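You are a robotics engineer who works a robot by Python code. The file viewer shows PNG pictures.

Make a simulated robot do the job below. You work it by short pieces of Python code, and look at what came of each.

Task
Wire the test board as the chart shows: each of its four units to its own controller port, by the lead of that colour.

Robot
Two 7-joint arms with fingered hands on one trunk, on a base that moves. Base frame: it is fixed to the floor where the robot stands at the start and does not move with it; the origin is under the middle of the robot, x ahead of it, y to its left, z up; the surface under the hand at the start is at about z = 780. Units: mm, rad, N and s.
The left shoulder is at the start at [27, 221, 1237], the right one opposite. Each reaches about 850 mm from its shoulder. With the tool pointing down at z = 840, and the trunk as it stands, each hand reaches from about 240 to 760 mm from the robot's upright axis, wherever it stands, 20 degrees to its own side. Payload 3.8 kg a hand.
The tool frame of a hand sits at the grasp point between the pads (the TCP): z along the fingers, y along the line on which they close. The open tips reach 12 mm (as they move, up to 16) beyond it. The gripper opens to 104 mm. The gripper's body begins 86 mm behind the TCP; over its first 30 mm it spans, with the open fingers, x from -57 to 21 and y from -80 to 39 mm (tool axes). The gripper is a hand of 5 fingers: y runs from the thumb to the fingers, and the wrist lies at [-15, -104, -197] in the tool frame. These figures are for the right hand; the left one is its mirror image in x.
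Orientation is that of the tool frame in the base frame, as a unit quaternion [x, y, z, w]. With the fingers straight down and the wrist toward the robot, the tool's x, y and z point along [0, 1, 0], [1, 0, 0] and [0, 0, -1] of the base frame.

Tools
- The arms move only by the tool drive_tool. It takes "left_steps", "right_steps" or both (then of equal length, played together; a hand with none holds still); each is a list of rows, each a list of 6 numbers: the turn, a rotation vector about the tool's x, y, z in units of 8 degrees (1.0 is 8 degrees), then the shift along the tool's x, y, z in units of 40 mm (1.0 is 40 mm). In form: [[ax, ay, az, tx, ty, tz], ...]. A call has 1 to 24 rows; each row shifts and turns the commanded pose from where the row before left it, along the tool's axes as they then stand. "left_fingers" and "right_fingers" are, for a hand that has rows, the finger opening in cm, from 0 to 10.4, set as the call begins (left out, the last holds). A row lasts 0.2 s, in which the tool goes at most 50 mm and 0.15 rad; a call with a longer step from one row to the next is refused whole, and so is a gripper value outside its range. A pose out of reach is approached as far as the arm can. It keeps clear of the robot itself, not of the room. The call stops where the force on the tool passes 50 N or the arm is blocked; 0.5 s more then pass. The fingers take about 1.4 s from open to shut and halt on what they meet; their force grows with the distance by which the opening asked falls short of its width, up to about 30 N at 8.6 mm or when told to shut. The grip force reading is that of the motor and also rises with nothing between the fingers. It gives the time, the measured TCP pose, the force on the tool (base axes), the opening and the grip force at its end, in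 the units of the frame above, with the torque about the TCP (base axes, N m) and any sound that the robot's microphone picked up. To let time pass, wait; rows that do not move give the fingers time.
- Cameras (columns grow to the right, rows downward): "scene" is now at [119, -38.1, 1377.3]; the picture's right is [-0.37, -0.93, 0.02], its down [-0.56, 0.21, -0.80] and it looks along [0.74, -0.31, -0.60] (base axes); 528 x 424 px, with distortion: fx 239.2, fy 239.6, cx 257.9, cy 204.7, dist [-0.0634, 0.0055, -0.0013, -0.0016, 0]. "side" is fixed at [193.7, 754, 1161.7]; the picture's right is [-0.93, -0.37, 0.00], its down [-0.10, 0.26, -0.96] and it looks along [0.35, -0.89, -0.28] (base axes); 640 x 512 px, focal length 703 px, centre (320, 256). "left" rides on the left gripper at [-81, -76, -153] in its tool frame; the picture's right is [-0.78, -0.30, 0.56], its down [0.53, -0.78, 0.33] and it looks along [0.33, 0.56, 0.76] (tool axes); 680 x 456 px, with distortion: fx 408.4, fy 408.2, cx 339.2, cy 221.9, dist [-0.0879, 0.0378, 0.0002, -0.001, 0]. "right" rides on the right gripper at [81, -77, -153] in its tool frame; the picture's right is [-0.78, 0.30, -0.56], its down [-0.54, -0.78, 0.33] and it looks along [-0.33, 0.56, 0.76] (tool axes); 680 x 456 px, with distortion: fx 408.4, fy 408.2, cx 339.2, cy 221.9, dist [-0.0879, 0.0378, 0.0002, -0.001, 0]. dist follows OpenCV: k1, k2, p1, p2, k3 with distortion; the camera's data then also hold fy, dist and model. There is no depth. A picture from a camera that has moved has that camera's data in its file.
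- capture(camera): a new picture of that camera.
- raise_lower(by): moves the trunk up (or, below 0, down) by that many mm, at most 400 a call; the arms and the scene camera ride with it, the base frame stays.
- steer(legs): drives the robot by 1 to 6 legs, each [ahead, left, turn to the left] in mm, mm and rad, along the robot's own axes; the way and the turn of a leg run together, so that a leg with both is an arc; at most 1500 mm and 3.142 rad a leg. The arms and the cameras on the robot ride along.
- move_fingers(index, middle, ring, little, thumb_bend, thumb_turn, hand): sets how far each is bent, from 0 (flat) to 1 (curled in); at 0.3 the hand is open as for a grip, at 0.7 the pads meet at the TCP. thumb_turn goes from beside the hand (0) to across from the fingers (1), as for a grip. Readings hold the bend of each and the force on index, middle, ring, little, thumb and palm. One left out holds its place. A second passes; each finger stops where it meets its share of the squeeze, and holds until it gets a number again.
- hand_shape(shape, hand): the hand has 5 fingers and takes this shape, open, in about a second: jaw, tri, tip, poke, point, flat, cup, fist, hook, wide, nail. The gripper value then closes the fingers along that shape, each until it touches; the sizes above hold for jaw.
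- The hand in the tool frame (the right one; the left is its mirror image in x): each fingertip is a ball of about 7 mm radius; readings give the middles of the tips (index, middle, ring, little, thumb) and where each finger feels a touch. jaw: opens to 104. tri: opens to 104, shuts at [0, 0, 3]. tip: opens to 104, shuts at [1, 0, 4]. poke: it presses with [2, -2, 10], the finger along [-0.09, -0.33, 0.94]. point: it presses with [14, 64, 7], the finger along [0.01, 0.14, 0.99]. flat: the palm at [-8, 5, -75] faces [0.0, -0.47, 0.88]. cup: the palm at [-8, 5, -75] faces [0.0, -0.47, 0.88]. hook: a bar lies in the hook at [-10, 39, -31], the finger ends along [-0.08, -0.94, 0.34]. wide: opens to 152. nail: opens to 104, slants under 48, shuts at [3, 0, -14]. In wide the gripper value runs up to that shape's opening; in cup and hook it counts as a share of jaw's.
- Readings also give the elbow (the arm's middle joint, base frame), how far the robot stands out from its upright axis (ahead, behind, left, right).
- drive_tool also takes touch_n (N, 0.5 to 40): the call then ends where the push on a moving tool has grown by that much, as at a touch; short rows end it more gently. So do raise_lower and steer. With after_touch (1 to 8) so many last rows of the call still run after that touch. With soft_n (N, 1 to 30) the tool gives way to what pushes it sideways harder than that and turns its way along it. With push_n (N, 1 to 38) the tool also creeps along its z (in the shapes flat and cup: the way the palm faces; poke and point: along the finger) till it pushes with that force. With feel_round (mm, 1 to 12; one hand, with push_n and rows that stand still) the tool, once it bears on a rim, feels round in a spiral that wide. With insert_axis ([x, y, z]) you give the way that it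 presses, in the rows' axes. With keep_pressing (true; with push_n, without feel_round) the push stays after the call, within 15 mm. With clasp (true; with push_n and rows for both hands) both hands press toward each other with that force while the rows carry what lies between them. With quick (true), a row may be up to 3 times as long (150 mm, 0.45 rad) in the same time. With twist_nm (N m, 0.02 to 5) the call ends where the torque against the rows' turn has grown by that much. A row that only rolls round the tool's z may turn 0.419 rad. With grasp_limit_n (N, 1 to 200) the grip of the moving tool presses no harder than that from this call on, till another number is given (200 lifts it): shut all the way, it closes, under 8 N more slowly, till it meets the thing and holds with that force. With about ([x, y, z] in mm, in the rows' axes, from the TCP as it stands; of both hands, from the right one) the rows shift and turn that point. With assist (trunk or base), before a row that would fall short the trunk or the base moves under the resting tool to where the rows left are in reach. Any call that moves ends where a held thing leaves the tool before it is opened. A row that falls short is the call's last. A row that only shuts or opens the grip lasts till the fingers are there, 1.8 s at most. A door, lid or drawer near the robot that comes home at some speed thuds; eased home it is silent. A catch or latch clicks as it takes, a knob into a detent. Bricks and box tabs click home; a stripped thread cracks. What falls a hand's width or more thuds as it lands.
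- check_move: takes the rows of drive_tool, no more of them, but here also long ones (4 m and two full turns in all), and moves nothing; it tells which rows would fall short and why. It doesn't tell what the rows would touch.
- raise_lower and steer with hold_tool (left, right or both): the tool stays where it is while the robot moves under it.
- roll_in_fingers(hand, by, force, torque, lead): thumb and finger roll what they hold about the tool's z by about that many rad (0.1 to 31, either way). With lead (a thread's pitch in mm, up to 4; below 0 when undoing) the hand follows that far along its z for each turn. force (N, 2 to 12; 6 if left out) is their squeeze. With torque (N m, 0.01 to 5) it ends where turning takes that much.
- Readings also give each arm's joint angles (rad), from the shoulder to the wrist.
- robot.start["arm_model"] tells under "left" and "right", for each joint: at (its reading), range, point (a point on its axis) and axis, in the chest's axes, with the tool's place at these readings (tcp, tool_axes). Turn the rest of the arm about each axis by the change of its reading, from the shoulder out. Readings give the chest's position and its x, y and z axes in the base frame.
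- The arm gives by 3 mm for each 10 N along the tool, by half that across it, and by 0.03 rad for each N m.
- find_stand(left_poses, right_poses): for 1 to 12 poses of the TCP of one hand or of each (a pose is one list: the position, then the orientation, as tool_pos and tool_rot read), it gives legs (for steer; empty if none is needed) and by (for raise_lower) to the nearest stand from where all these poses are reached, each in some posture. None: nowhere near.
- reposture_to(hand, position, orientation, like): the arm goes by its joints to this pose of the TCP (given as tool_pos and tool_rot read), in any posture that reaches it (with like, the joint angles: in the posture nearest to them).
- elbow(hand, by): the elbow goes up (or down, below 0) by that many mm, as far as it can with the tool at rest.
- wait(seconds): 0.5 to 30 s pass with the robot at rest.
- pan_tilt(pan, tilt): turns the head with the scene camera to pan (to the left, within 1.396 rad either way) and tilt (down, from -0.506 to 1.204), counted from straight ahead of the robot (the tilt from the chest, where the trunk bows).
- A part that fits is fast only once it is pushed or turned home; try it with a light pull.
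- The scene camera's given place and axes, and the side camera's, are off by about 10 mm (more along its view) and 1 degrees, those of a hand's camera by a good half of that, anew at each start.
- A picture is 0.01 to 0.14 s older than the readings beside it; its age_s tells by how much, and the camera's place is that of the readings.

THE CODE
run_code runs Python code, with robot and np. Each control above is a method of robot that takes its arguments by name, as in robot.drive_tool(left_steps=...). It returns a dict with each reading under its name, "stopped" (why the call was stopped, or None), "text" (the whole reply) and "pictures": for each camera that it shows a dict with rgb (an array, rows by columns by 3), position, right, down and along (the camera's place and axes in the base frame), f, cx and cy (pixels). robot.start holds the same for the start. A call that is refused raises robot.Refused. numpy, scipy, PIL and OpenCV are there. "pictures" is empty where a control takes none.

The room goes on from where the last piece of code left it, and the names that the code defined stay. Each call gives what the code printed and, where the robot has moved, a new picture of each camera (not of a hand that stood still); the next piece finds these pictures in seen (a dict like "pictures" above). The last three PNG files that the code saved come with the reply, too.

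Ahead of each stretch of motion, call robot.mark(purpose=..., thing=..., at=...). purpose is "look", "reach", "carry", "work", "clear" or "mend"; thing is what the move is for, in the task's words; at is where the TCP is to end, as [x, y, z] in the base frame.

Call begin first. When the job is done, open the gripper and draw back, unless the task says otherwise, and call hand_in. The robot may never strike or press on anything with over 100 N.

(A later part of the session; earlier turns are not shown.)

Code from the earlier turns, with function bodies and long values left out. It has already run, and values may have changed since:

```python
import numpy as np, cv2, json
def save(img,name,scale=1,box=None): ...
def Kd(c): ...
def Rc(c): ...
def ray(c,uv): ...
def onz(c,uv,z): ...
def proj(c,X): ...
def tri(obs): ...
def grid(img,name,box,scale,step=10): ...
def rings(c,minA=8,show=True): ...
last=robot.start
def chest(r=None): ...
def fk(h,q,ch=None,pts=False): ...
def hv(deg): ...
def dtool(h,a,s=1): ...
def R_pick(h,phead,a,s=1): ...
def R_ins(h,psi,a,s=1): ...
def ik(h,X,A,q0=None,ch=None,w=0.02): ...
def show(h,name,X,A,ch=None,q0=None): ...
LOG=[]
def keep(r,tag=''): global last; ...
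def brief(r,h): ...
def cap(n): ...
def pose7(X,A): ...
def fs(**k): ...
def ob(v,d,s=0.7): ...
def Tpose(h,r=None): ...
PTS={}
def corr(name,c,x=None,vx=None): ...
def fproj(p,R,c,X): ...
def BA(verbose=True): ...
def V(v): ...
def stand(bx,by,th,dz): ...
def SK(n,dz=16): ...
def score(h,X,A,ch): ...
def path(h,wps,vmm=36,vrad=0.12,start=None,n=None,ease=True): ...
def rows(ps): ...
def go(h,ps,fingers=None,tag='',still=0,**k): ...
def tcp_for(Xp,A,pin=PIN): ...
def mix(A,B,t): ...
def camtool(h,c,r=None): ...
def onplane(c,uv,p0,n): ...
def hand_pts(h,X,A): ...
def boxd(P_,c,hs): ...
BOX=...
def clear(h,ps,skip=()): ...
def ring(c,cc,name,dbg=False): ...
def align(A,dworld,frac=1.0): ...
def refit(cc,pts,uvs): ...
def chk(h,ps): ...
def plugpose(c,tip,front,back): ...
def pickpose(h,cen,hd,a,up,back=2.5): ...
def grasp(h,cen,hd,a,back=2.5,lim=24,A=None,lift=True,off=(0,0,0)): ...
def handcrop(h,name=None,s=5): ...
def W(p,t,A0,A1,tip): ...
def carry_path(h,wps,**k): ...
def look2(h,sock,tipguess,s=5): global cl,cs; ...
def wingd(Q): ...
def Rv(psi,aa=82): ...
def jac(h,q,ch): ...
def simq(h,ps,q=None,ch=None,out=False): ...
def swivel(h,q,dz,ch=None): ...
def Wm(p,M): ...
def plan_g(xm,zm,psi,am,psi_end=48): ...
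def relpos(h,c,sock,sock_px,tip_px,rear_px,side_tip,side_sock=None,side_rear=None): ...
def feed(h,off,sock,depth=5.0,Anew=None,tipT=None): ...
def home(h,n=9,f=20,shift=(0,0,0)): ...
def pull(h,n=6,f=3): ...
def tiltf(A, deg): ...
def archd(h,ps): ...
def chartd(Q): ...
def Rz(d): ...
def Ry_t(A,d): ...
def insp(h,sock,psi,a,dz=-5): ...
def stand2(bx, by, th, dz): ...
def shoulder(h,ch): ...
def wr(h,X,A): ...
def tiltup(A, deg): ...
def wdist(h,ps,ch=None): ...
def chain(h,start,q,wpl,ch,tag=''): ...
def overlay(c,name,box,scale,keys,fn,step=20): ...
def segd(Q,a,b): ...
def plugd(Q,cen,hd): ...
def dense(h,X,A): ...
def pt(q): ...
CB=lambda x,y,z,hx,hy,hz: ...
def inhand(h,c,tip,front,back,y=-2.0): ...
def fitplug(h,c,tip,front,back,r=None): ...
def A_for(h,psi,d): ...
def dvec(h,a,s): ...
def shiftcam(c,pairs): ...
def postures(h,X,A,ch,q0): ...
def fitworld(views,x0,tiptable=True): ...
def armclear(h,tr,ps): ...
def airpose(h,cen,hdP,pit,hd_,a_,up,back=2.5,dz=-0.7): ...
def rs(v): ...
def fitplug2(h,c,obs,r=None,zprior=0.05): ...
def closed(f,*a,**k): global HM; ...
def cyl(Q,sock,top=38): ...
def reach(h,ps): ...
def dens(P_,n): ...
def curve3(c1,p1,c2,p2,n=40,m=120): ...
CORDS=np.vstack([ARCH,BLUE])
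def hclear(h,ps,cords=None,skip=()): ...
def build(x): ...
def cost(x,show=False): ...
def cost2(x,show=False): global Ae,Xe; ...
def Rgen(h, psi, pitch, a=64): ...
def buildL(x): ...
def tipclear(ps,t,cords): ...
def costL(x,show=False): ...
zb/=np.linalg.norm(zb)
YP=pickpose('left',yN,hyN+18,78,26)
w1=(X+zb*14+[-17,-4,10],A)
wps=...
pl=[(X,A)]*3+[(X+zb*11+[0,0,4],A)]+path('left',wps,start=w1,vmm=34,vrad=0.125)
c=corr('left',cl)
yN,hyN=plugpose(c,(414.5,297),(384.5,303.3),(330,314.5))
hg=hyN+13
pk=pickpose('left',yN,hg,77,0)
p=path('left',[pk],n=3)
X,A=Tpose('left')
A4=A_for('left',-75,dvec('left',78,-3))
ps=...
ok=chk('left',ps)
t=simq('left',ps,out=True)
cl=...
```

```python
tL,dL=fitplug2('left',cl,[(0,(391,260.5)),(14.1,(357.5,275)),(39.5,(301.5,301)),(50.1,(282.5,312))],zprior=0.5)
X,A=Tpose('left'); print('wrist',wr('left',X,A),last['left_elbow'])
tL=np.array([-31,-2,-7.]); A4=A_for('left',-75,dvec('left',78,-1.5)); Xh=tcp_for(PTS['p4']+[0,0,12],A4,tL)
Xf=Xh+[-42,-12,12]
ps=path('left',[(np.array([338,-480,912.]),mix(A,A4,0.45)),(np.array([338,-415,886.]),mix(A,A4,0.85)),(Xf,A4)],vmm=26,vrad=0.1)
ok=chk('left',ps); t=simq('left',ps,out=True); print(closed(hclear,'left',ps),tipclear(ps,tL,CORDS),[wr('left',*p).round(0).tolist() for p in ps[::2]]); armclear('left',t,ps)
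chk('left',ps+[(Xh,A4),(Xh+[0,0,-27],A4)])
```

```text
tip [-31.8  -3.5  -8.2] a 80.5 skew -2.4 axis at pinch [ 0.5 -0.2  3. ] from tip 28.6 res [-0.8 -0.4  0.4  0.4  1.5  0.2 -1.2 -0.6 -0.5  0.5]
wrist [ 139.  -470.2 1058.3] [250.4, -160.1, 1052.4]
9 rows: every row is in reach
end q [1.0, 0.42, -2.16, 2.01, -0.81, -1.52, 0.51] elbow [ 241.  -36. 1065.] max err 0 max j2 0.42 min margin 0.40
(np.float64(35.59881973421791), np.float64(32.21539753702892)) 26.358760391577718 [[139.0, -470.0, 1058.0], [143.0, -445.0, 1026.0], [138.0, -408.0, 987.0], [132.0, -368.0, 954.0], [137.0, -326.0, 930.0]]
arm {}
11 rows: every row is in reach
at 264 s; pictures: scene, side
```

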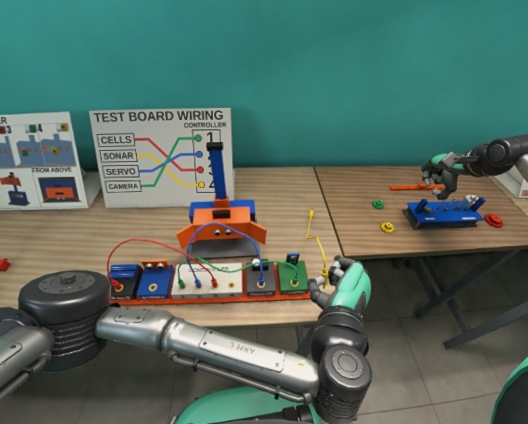

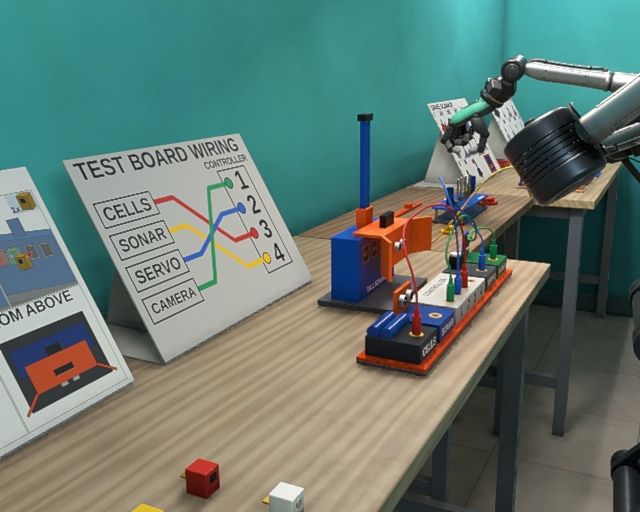

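```python
Xf=Xh+[-34,-10,11]
ps=path('left',[(np.array([349,-485,915.]),mix(A,A4,0.42)),(np.array([348,-415,886.]),mix(A,A4,0.85)),(Xf,A4)],vmm=26,vrad=0.1)
print(closed(hclear,'left',ps),tipclear(ps,tL,CORDS))
if chk('left',ps):
    robot.mark(purpose='carry',thing='yellow lead to port 4',at=Xh.round(0).tolist())
    r=go('left',ps,None,'carry yellow'); print(r['left_finger forces'],r['left_joint angles'])
    cl=handcrop('left','a.png',6)
    s13=cap('scene'); grid(s13['rgb'],'b.png',(170,180,350,330),6,20)
    cs=cap('side'); grid(cs['rgb'],'c.png',(420,180,540,310),8,10)
```

```text
(np.float64(28.18228845367628), np.float64(26.023658669355115)) 20.67072232852119
9 rows: every row is in reach
carry yellow t 265.8 stopped: None | pos [ 357.3 -367.1  872. ] err [-0.6  0.6  0.9] rot err deg 0.44 F [0.8, -0.2, 0.0] w 6.0 grip 10.1
["left joints allow a turn about the tool's z of: [2.618, -0.698]", 'stops so far: 3']
[8.8, 0.0, 0.0, 0.1, 8.5, 0.1] [0.988, 0.44, -2.135, 2.005, -0.827, -1.489, 0.504]
at 266 s; pictures: scene, left, side, a.png, b.png, c.png
```

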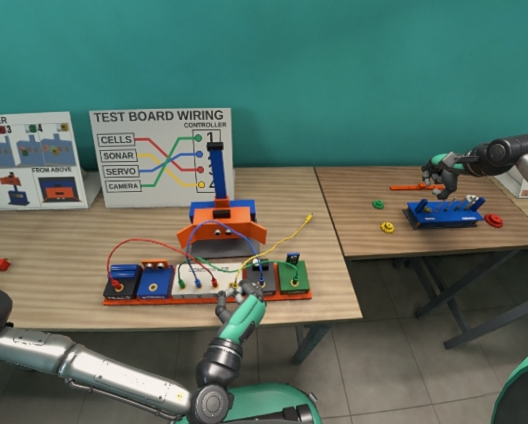

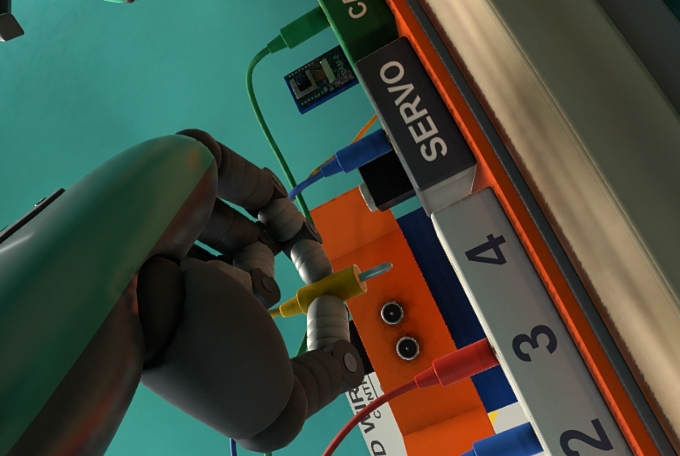

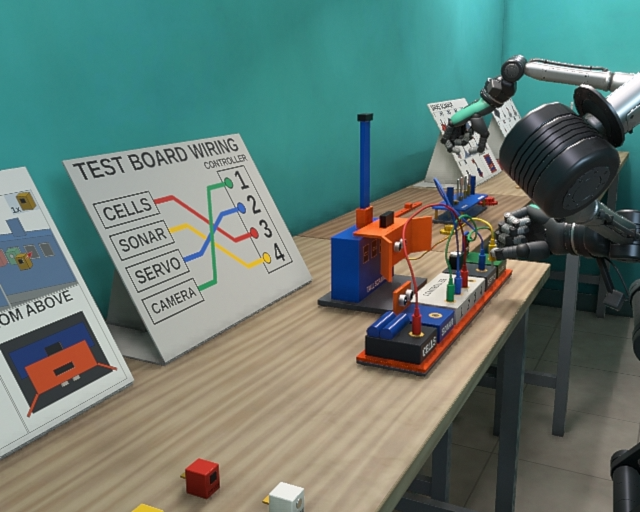

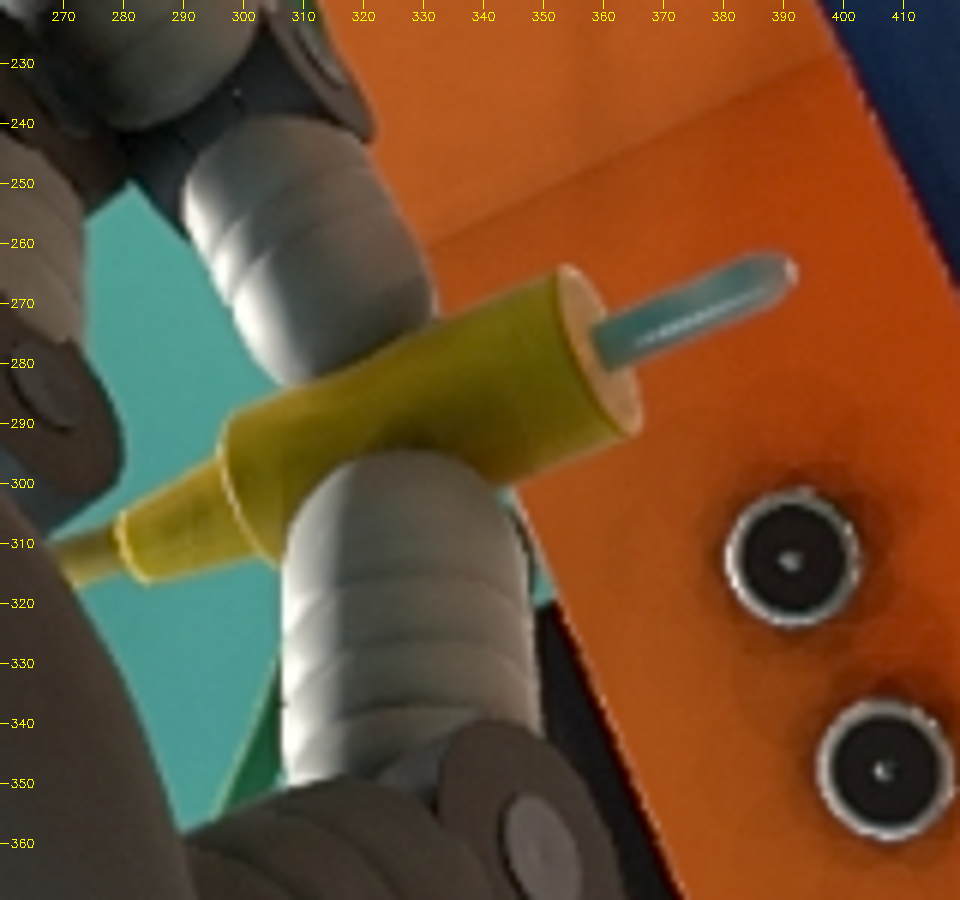

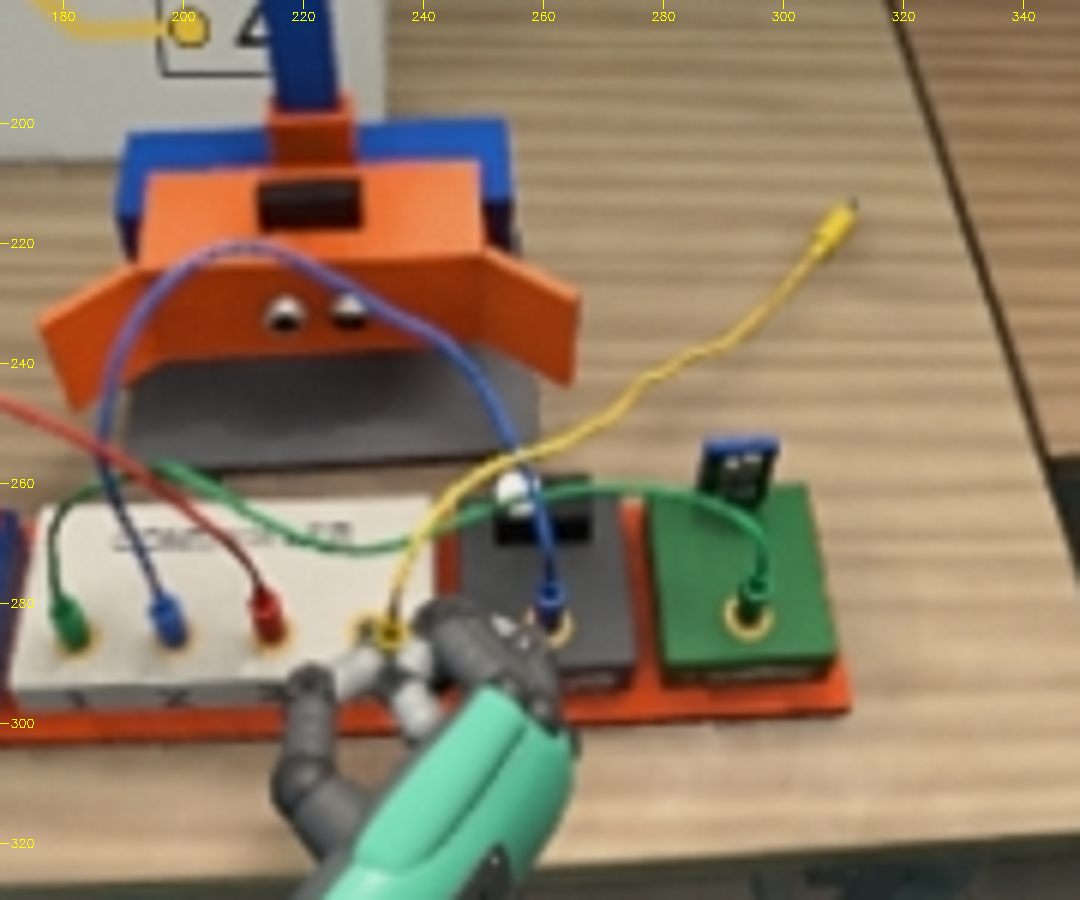

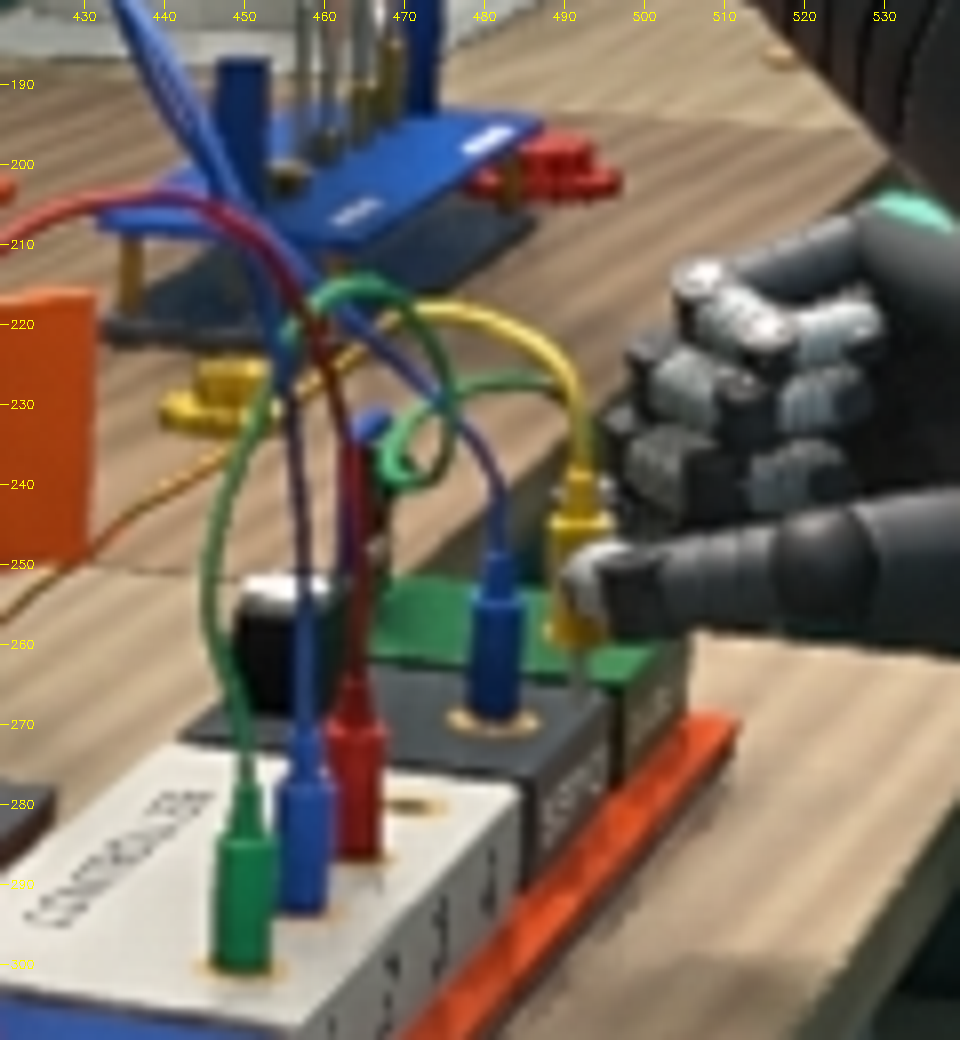

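```python
print(Tpose('left'), Xh, tL)
print(BOX.keys() if hasattr(BOX,'keys') else BOX)
from PIL import Image
Image.fromarray(cap('side')['rgb']).save('a.png'); Image.fromarray(cap('left')['rgb']).save('b.png'); Image.fromarray(cap('scene')['rgb']).resize((1056,848)).save('c.png')
```

```text
(array([ 357.3, -367.1,  872. ]), array([[ 0.2,  0.3,  0.9],
       [ 0.1, -1. ,  0.2],
       [ 1. ,  0. , -0.2]])) [ 391.9 -357.7  860.1] [-31.  -2.  -7.]
dict_keys(['table', 'board', 'sonarbr', 'batt', 'servo', 'pcb', 'scan', 'scanhead', 'wingL', 'wingR', 'mast', 'scanbase', 'plate', 'redC', 'grP1', 'grCam', 'servobox', 'blS', 'blP2', 'redP3'])
at 266 s; pictures: a.png, b.png, c.png
```

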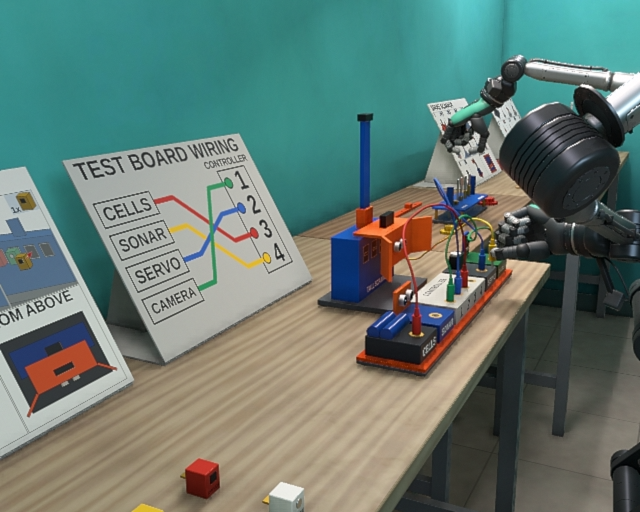

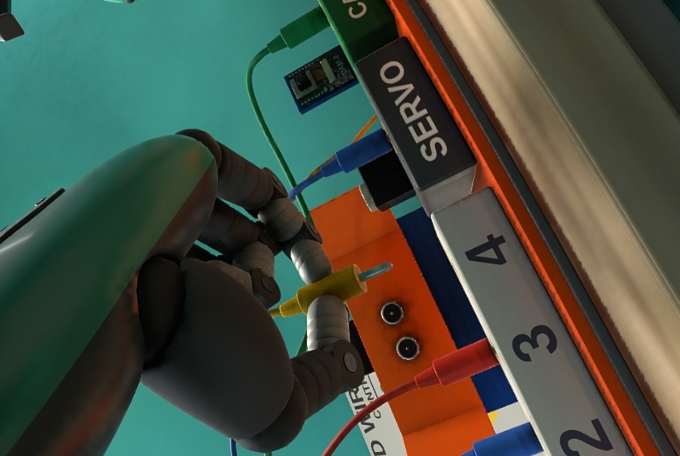

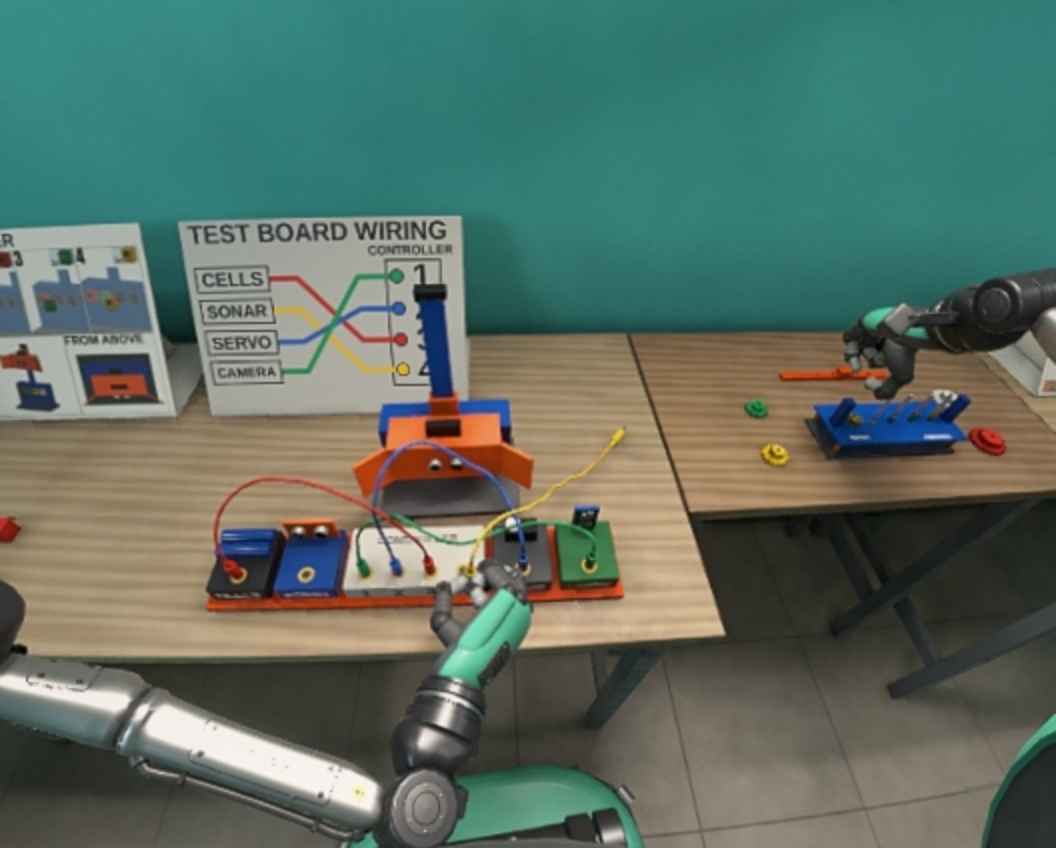

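```python
tL=np.array([-31.4,-2.6,-7.6])
Xh=tcp_for(PTS['p4']+[0,0,12],A4,tL)
X,A=Tpose('left')
ps=path('left',[(X*0.4+Xh*0.6+[0,0,2],A4),(Xh,A4)],n=4)
closed(clear,'left',ps)
print(Xh, chk('left',ps))
robot.mark(purpose='carry',thing='yellow lead plug to controller port 4',at=[float(v) for v in Xh])
r=go('left',ps,None,'hover P4',touch_n=6)
X,A=Tpose('left'); print(r['left_finger forces'])
look2('left','p4',X+A@tL)
Image.fromarray(cl['rgb']).save('c.png')
```

```text
{'blS': (7, 3, 2), 'redP3': (4, 4, 5)}
4 rows: every row is in reach
[ 392.7 -358.1  860.4] True
hover P4 t 267.8 stopped: None | pos [ 394.3 -357.8  857.8] err [ 1.6  0.3 -2.6] rot err deg 0.28 F [-0.6, 0.6, -0.7] w 6.0 grip 9.7
["left joints allow a turn about the tool's z of: [2.793, -1.047]", 'stops so far: 3']
[8.7, 0.0, 0.0, 0.1, 8.5, 0.1]
hand px: tip guess [395.  261.1] socket [416.5 249.1] | side px: tip [469.4 275. ] socket [470.1 280.6]
at 268 s; pictures: scene, left, side, a.png, b.png, c.png
```

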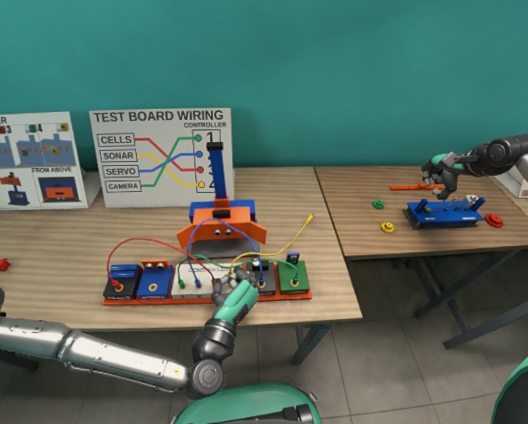

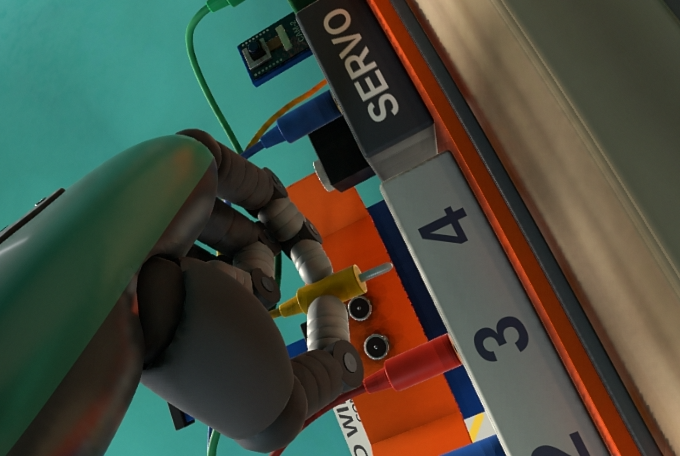

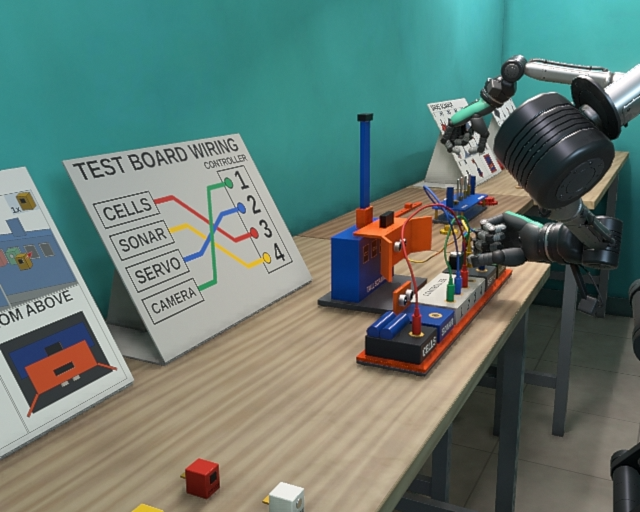

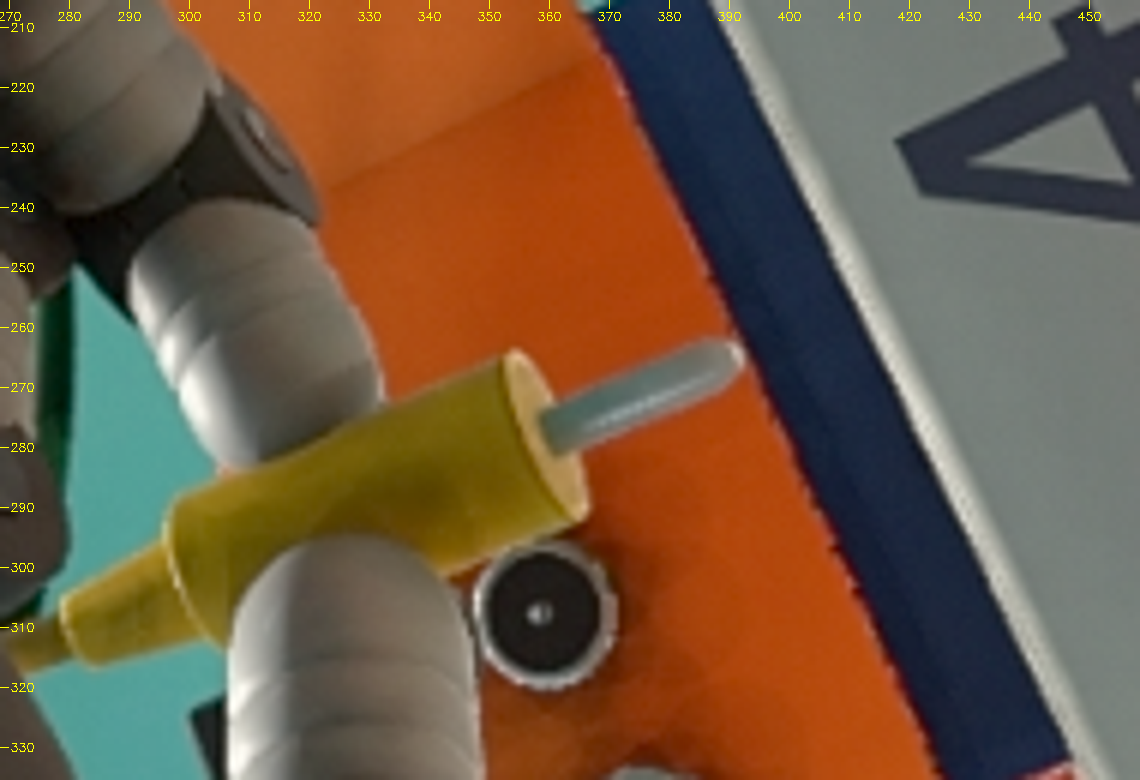

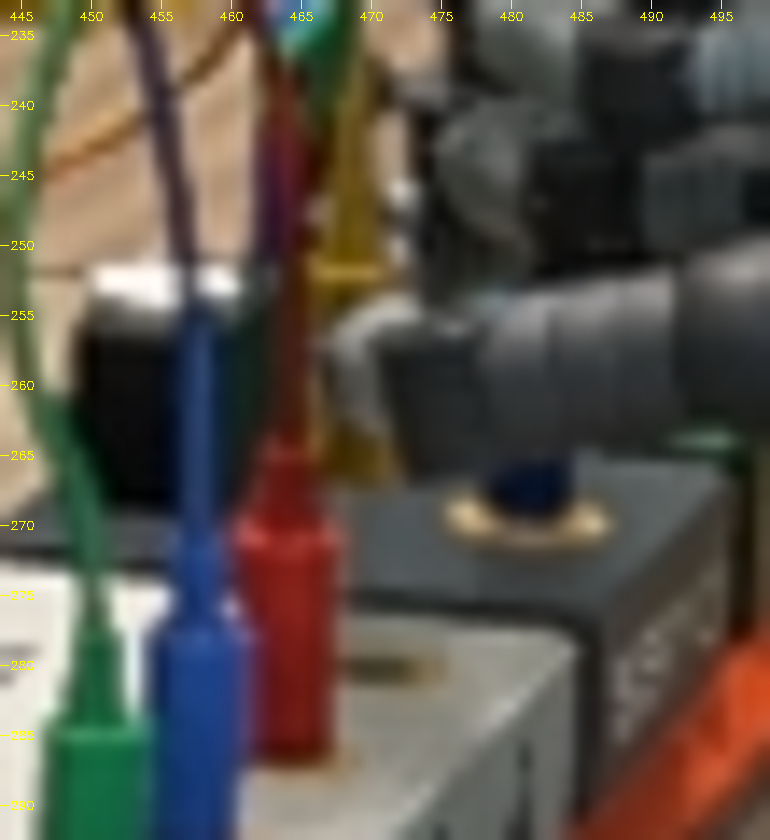

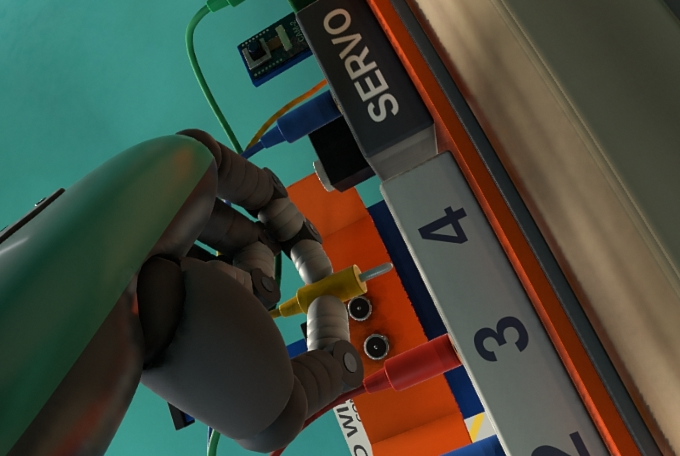

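```python
im=np.clip((cl['rgb']/255.)**0.65*255,0,255)
grid(im,'a.png',(350,320,480,410),8)
grid(im,'b.png',(235,75,355,170),8)
cc=corr('left',cl)
for s in ['p3','servo']:
    print(s,[proj(cc,PTS[s]+[0,0,z])[0] for z in (0,25.6,36.2)])
```

```text
p3 [array([462.1, 345. ]), array([397.5, 371.9]), array([371.7, 382.3])]
servo [array([342.5,  97.1]), array([290.1, 126.3]), array([269.2, 138.1])]
at 268 s; pictures: a.png, b.png
```

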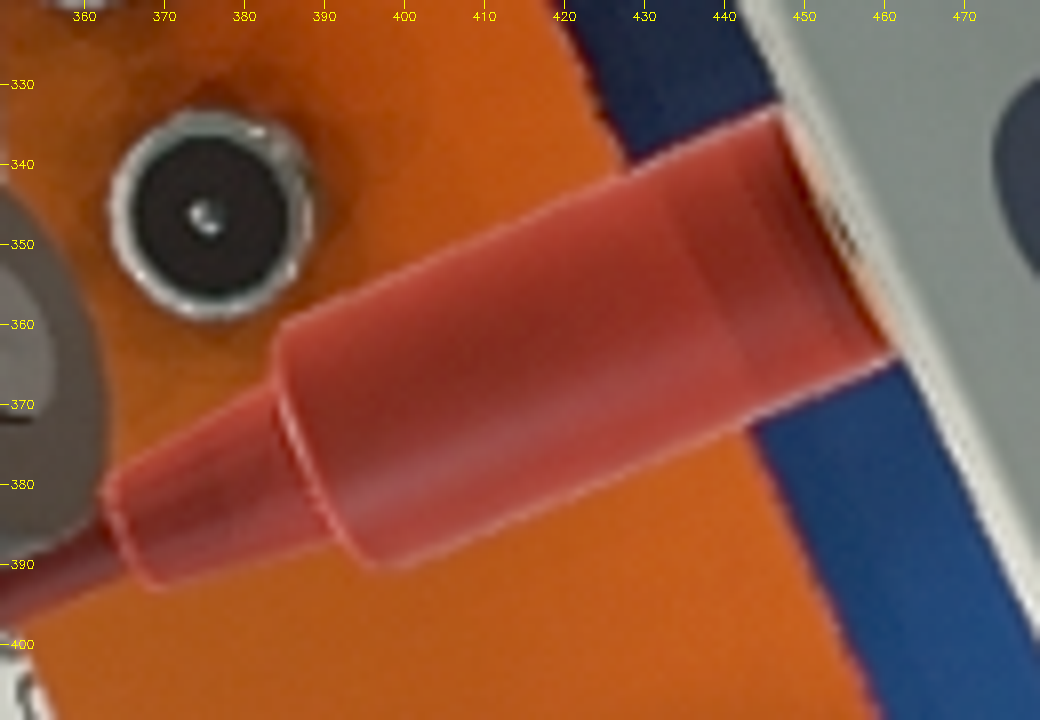

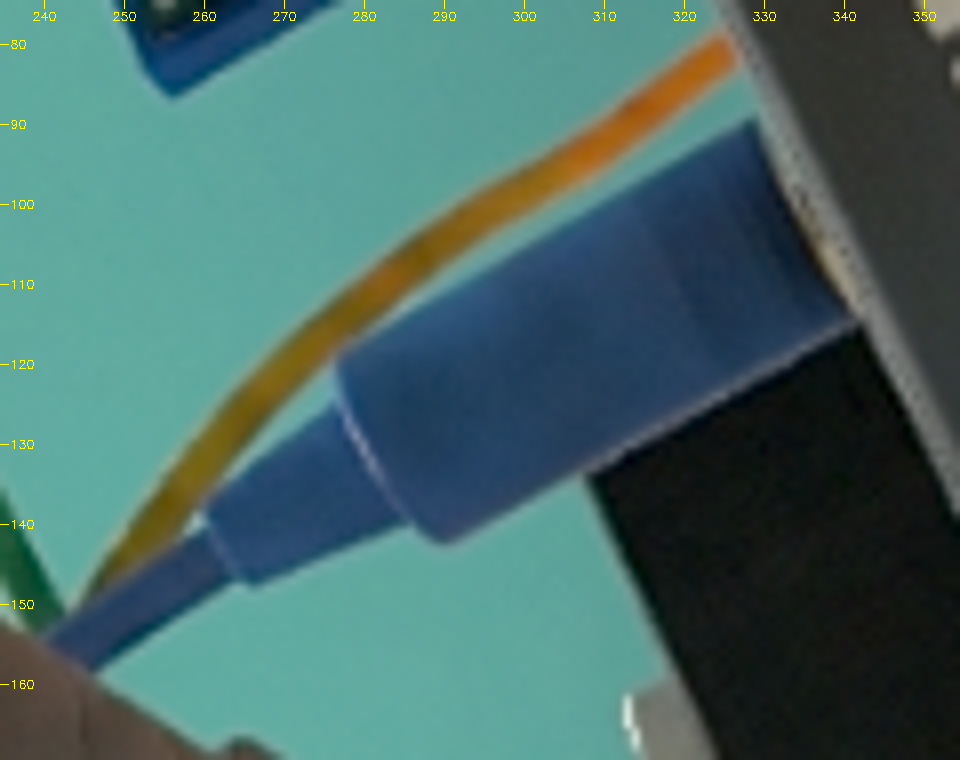

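```python
d_,sh=shiftcam(cc,[(PTS['p3']+[0,0,0.3],(454,348.3)),(PTS['p3']+[0,0,25.6],(391.3,375.2)),(PTS['servo']+[0,0,0.3],(335.5,102.2)),(PTS['servo']+[0,0,25.6],(283.3,130.7))])
Sd=V('sd0'); ds=proj(Sd,PTS['p4'])[0]-np.array([470.3,280.2]); print('ds',ds, 'p3 side',proj(Sd,PTS['p3'])[0],proj(Sd,PTS['p3']+[0,0,25.6])[0],'servo',proj(Sd,PTS['servo'])[0])
fr,e=tri([(d_,(359.5,277.5)),(Sd,np.array([468.4,266.3])+ds)]); print('front',fr-PTS['p4'],e)
re_,e=tri([(d_,(301.3,301)),(Sd,np.array([468.5,251.7])+ds)]); print('rear',re_-PTS['p4'],e)
ax=(fr-re_)/np.linalg.norm(fr-re_); print('axis',ax.round(3).tolist(),np.linalg.norm(fr-re_))
tp=fr+ax*14.1; print('tip',tp-PTS['p4'],proj(d_,tp)[0], proj(d_,PTS['p4'])[0],proj(d_,PTS['p4']+[0,0,10])[0])
X,A=Tpose('left'); print('tip in tool',A.T@(tp-X-sh), 'axis from tool fit',(A@dvec('left',80,-2)).round(3).tolist())
t_,dd=fitplug2('left',cl,[(0,(392,263.7)),(14.1,(359.5,277.5)),(39.6,(301.3,301))])
print('by fit', X+sh+A@t_-PTS['p4'], (A@dd).round(3).tolist())
```

```text
shift [-0.4 -0.2 -3.1] res [-0.3  0.6 -1.  -0.   0.4 -0.5  1.2 -0.3]
ds [-0.2  0.4] p3 side [463.6 286.9] [464.3 271.5] servo [480.9 269.7]
front [ 4.4 -0.6 22.8] [0.5, 0.5]
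rear [ 5.2 -1.7 48.2] [0.7, 0.7]
axis [-0.029, 0.041, -0.999] 25.52773698270624
tip [ 4.  -0.   8.7] [390.7 263.9] [409.4 253. ] [385.7 264.2]
tip in tool [-28.6  -1.5  -5.4] axis from tool fit [-0.039, 0.003, -0.999]
tip [-31.8  -5.4 -12.4] a 80.9 skew -5.5 axis at pinch [-0.3  0.1 -1.6] from tip 28.6 res [ 0.6 -0.1 -0.8  0.1  0.2  0.1  0.1 -0.2]
by fit [-4.2  1.7  7. ] [-0.07, 0.057, -0.996]
at 268 s; pictures: none, as the robot has not moved
```

```python
ims=np.mean([cap('side')['rgb'].astype(float) for _ in range(6)],axis=0)
im=np.clip((ims/255.)**0.7*255,0,255)
grid(im,'a.png',(455,240,490,292),20,5)
np.set_printoptions(linewidth=200)
for y in (246,249,252,264,266,269,272,274,279,280,281):
    print(y, ims[y,462:478,0].round().astype(int), '|', ims[y,462:478,1].round().astype(int))
```

```text
246 [ 85  60  79  67  64  90 102 104 103 146 204 134  45  34  56  56] | [ 59  24  31  21  33  67  80  80  82 130 195 131  45  36  57  58]
249 [ 77  46  65  61  80 113  98 107 103  95  88  60  26  28  19  32] | [57 20 28 24 52 90 75 83 81 80 82 58 26 28 19 31]
252 [ 58  71  59  75 133 159 153 153 156 128 108  78  48  35  31  39] | [ 58  62  34  42 101 130 125 123 126 103  92  71  46  35  31  40]
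264 [ 55  90  84  91 119  84  60  67  77  88  47  30  34  38  41  41] | [34 44 26 38 80 59 42 52 62 75 39 27 34 39 42 44]
266 [73 95 97 90 86 70 65 71 84 98 75 37 30 35 41 45] | [33 30 24 25 39 40 45 51 64 79 62 32 30 37 43 48]
269 [110 105 104  99  96 104 102  84  78  79  82  81  80 100 169 200] | [ 36  22  24  25  38  68  85  80  80  84  87  87  84  96 155 180]
272 [139 141 149 150 134 126 118  89  81  79  80  78  78  78  79  78] | [36 36 45 46 35 48 75 76 83 85 86 86 84 83 82 78]
274 [110 123 131 130 118 111 114  84  74  78  83  79  78  79  78  76] | [25 28 32 32 29 46 81 75 76 84 88 84 83 84 83 80]
279 [ 94 106 117 117 109 111 128 116 112 113 119 127 128 133 146 148] | [ 40  26  27  28  27  50  96 102 105 107 113 120 122 128 144 147]
280 [ 90 100 111 112 108 101  93  73  68  70  75 102 123 128 146 150] | [ 37  23  26  26  28  41  60  60  61  63  65  90 110 118 141 147]
281 [ 90  98 106 110 105 104 111  86  76  79  84 106 128 135 146 147] | [ 38  22  23  26  28  48  82  74  70  72  74  93 114 123 139 144]
at 268 s; pictures: a.png
```

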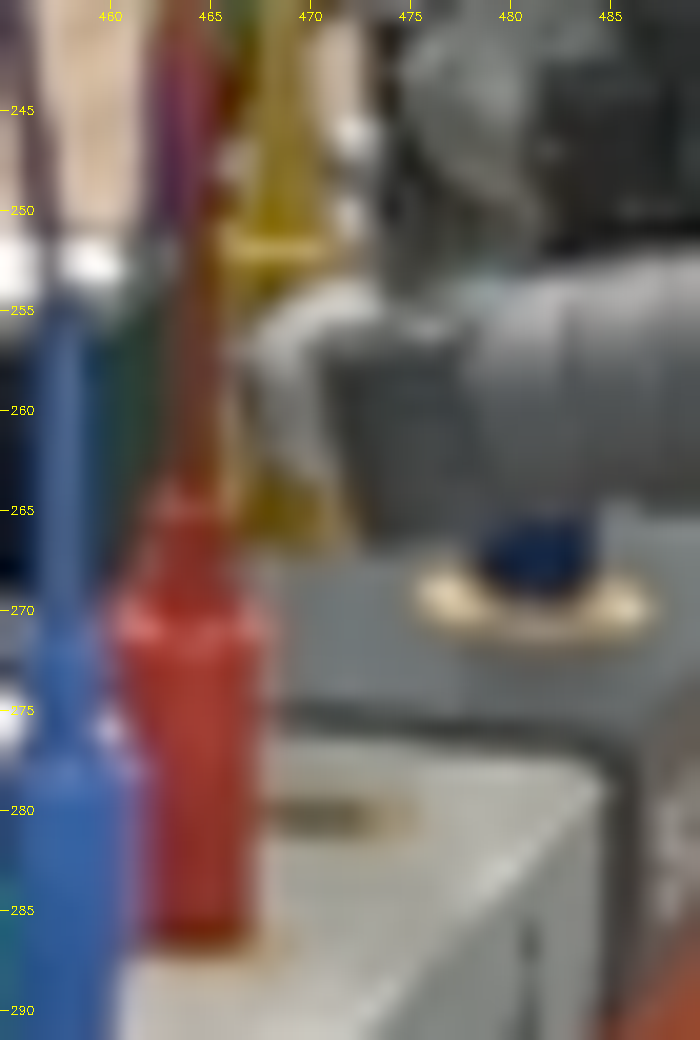

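```python
X,A=Tpose('left')
tT=A.T@(PTS['p4']+np.array([3.6,0,8.7])-X-sh)
An=align(A,np.array([-0.025,0.03,-0.999]),0.7)
robot.mark(purpose='work',thing='yellow lead plug into controller port 4',at=[float(v) for v in X+[-3.6,0,-22.8]])
r,dz=feed('left',np.array([3.6,0.0,8.7]),'p4',Anew=An,tipT=tT)
X,A=Tpose('left'); look2('left','p4',X+A@tT)
```

```text
feed t 269.2 stopped: None | pos [ 388.8 -358.5  846.8] err [-1.4 -1.3  2.5] rot err deg 0.04 F [-0.2, -1.3, 2.6] w 6.0 grip 10.0
["left joints allow a turn about the tool's z of: [2.793, -0.873]", 'stops so far: 3']
tip depth 2.4 [8.8, 0.0, 0.0, 0.0, 8.3, 0.0]
hand px: tip guess [386.2 264.7] socket [389.3 266.9] | side px: tip [470.9 280.1] socket [470.1 280.6]
at 269 s; pictures: scene, left, side, a.png, b.png
```

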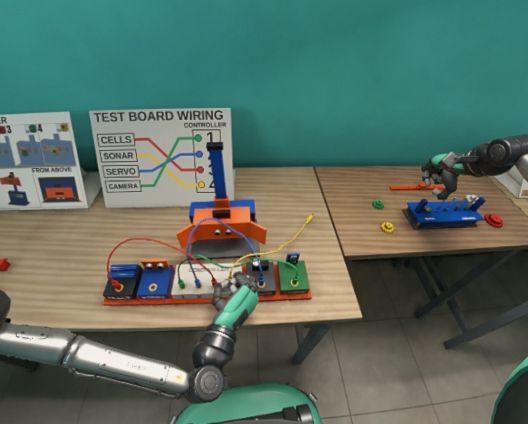

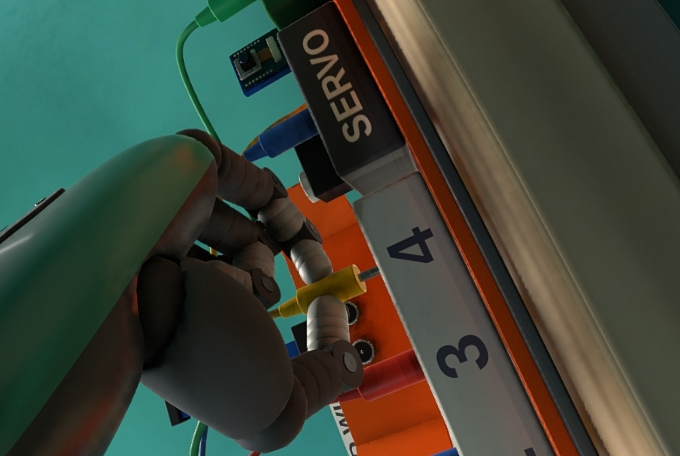

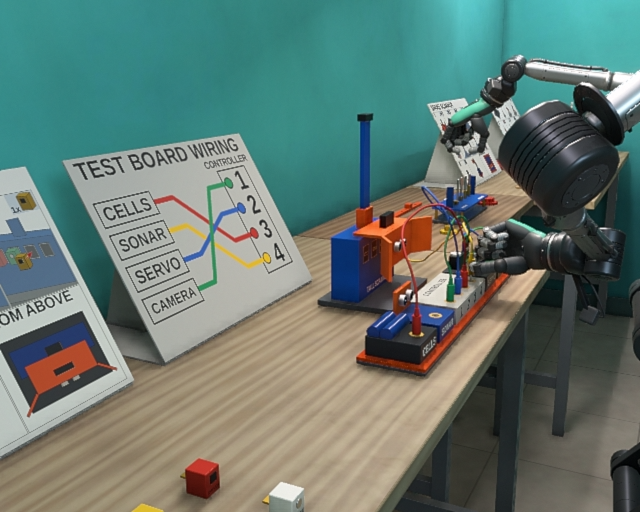

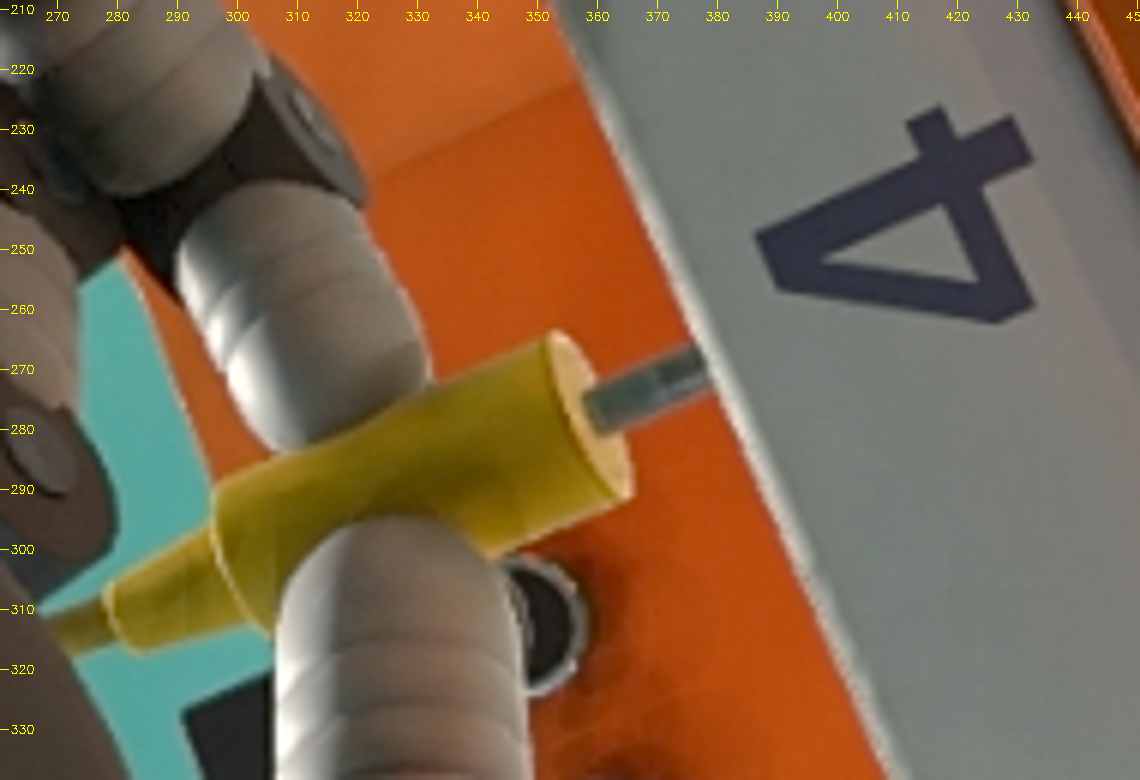

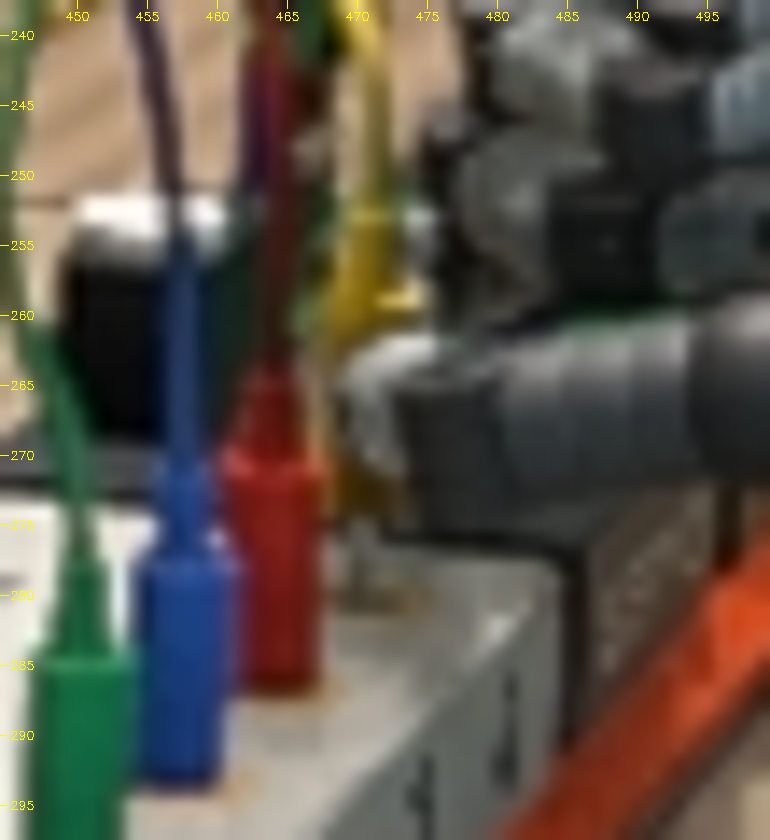

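```python
im=np.clip((cl['rgb']/255.)**0.65*255,0,255)
grid(im,'a.png',(330,335,450,420),8)
grid(im,'b.png',(225,85,345,180),8)
print([ (t,r_['left_ft_force'] if 'left_ft_force' in r_ else None, r_['right_ft_force']) for t,r_ in LOG if t=='feed'])
```

```text
[('feed', [-0.6, 0.4, 0.1], [1.3, 0.9, 4.4]), ('feed', [-0.3, 0.1, -0.4], [-0.5, -0.9, -0.2]), ('feed', [0.0, -0.4, 2.8], [-0.5, 0.2, -0.3]), ('feed', [0.0, -0.3, 0.4], [-0.1, 0.7, 2.7]), ('feed', [-0.8, 0.2, 2.1], [0.1, -0.7, 0.5]), ('feed', [-0.2, -1.3, 2.6], [-0.3, 0.1, 0.1])]
at 269 s; pictures: a.png, b.png
```

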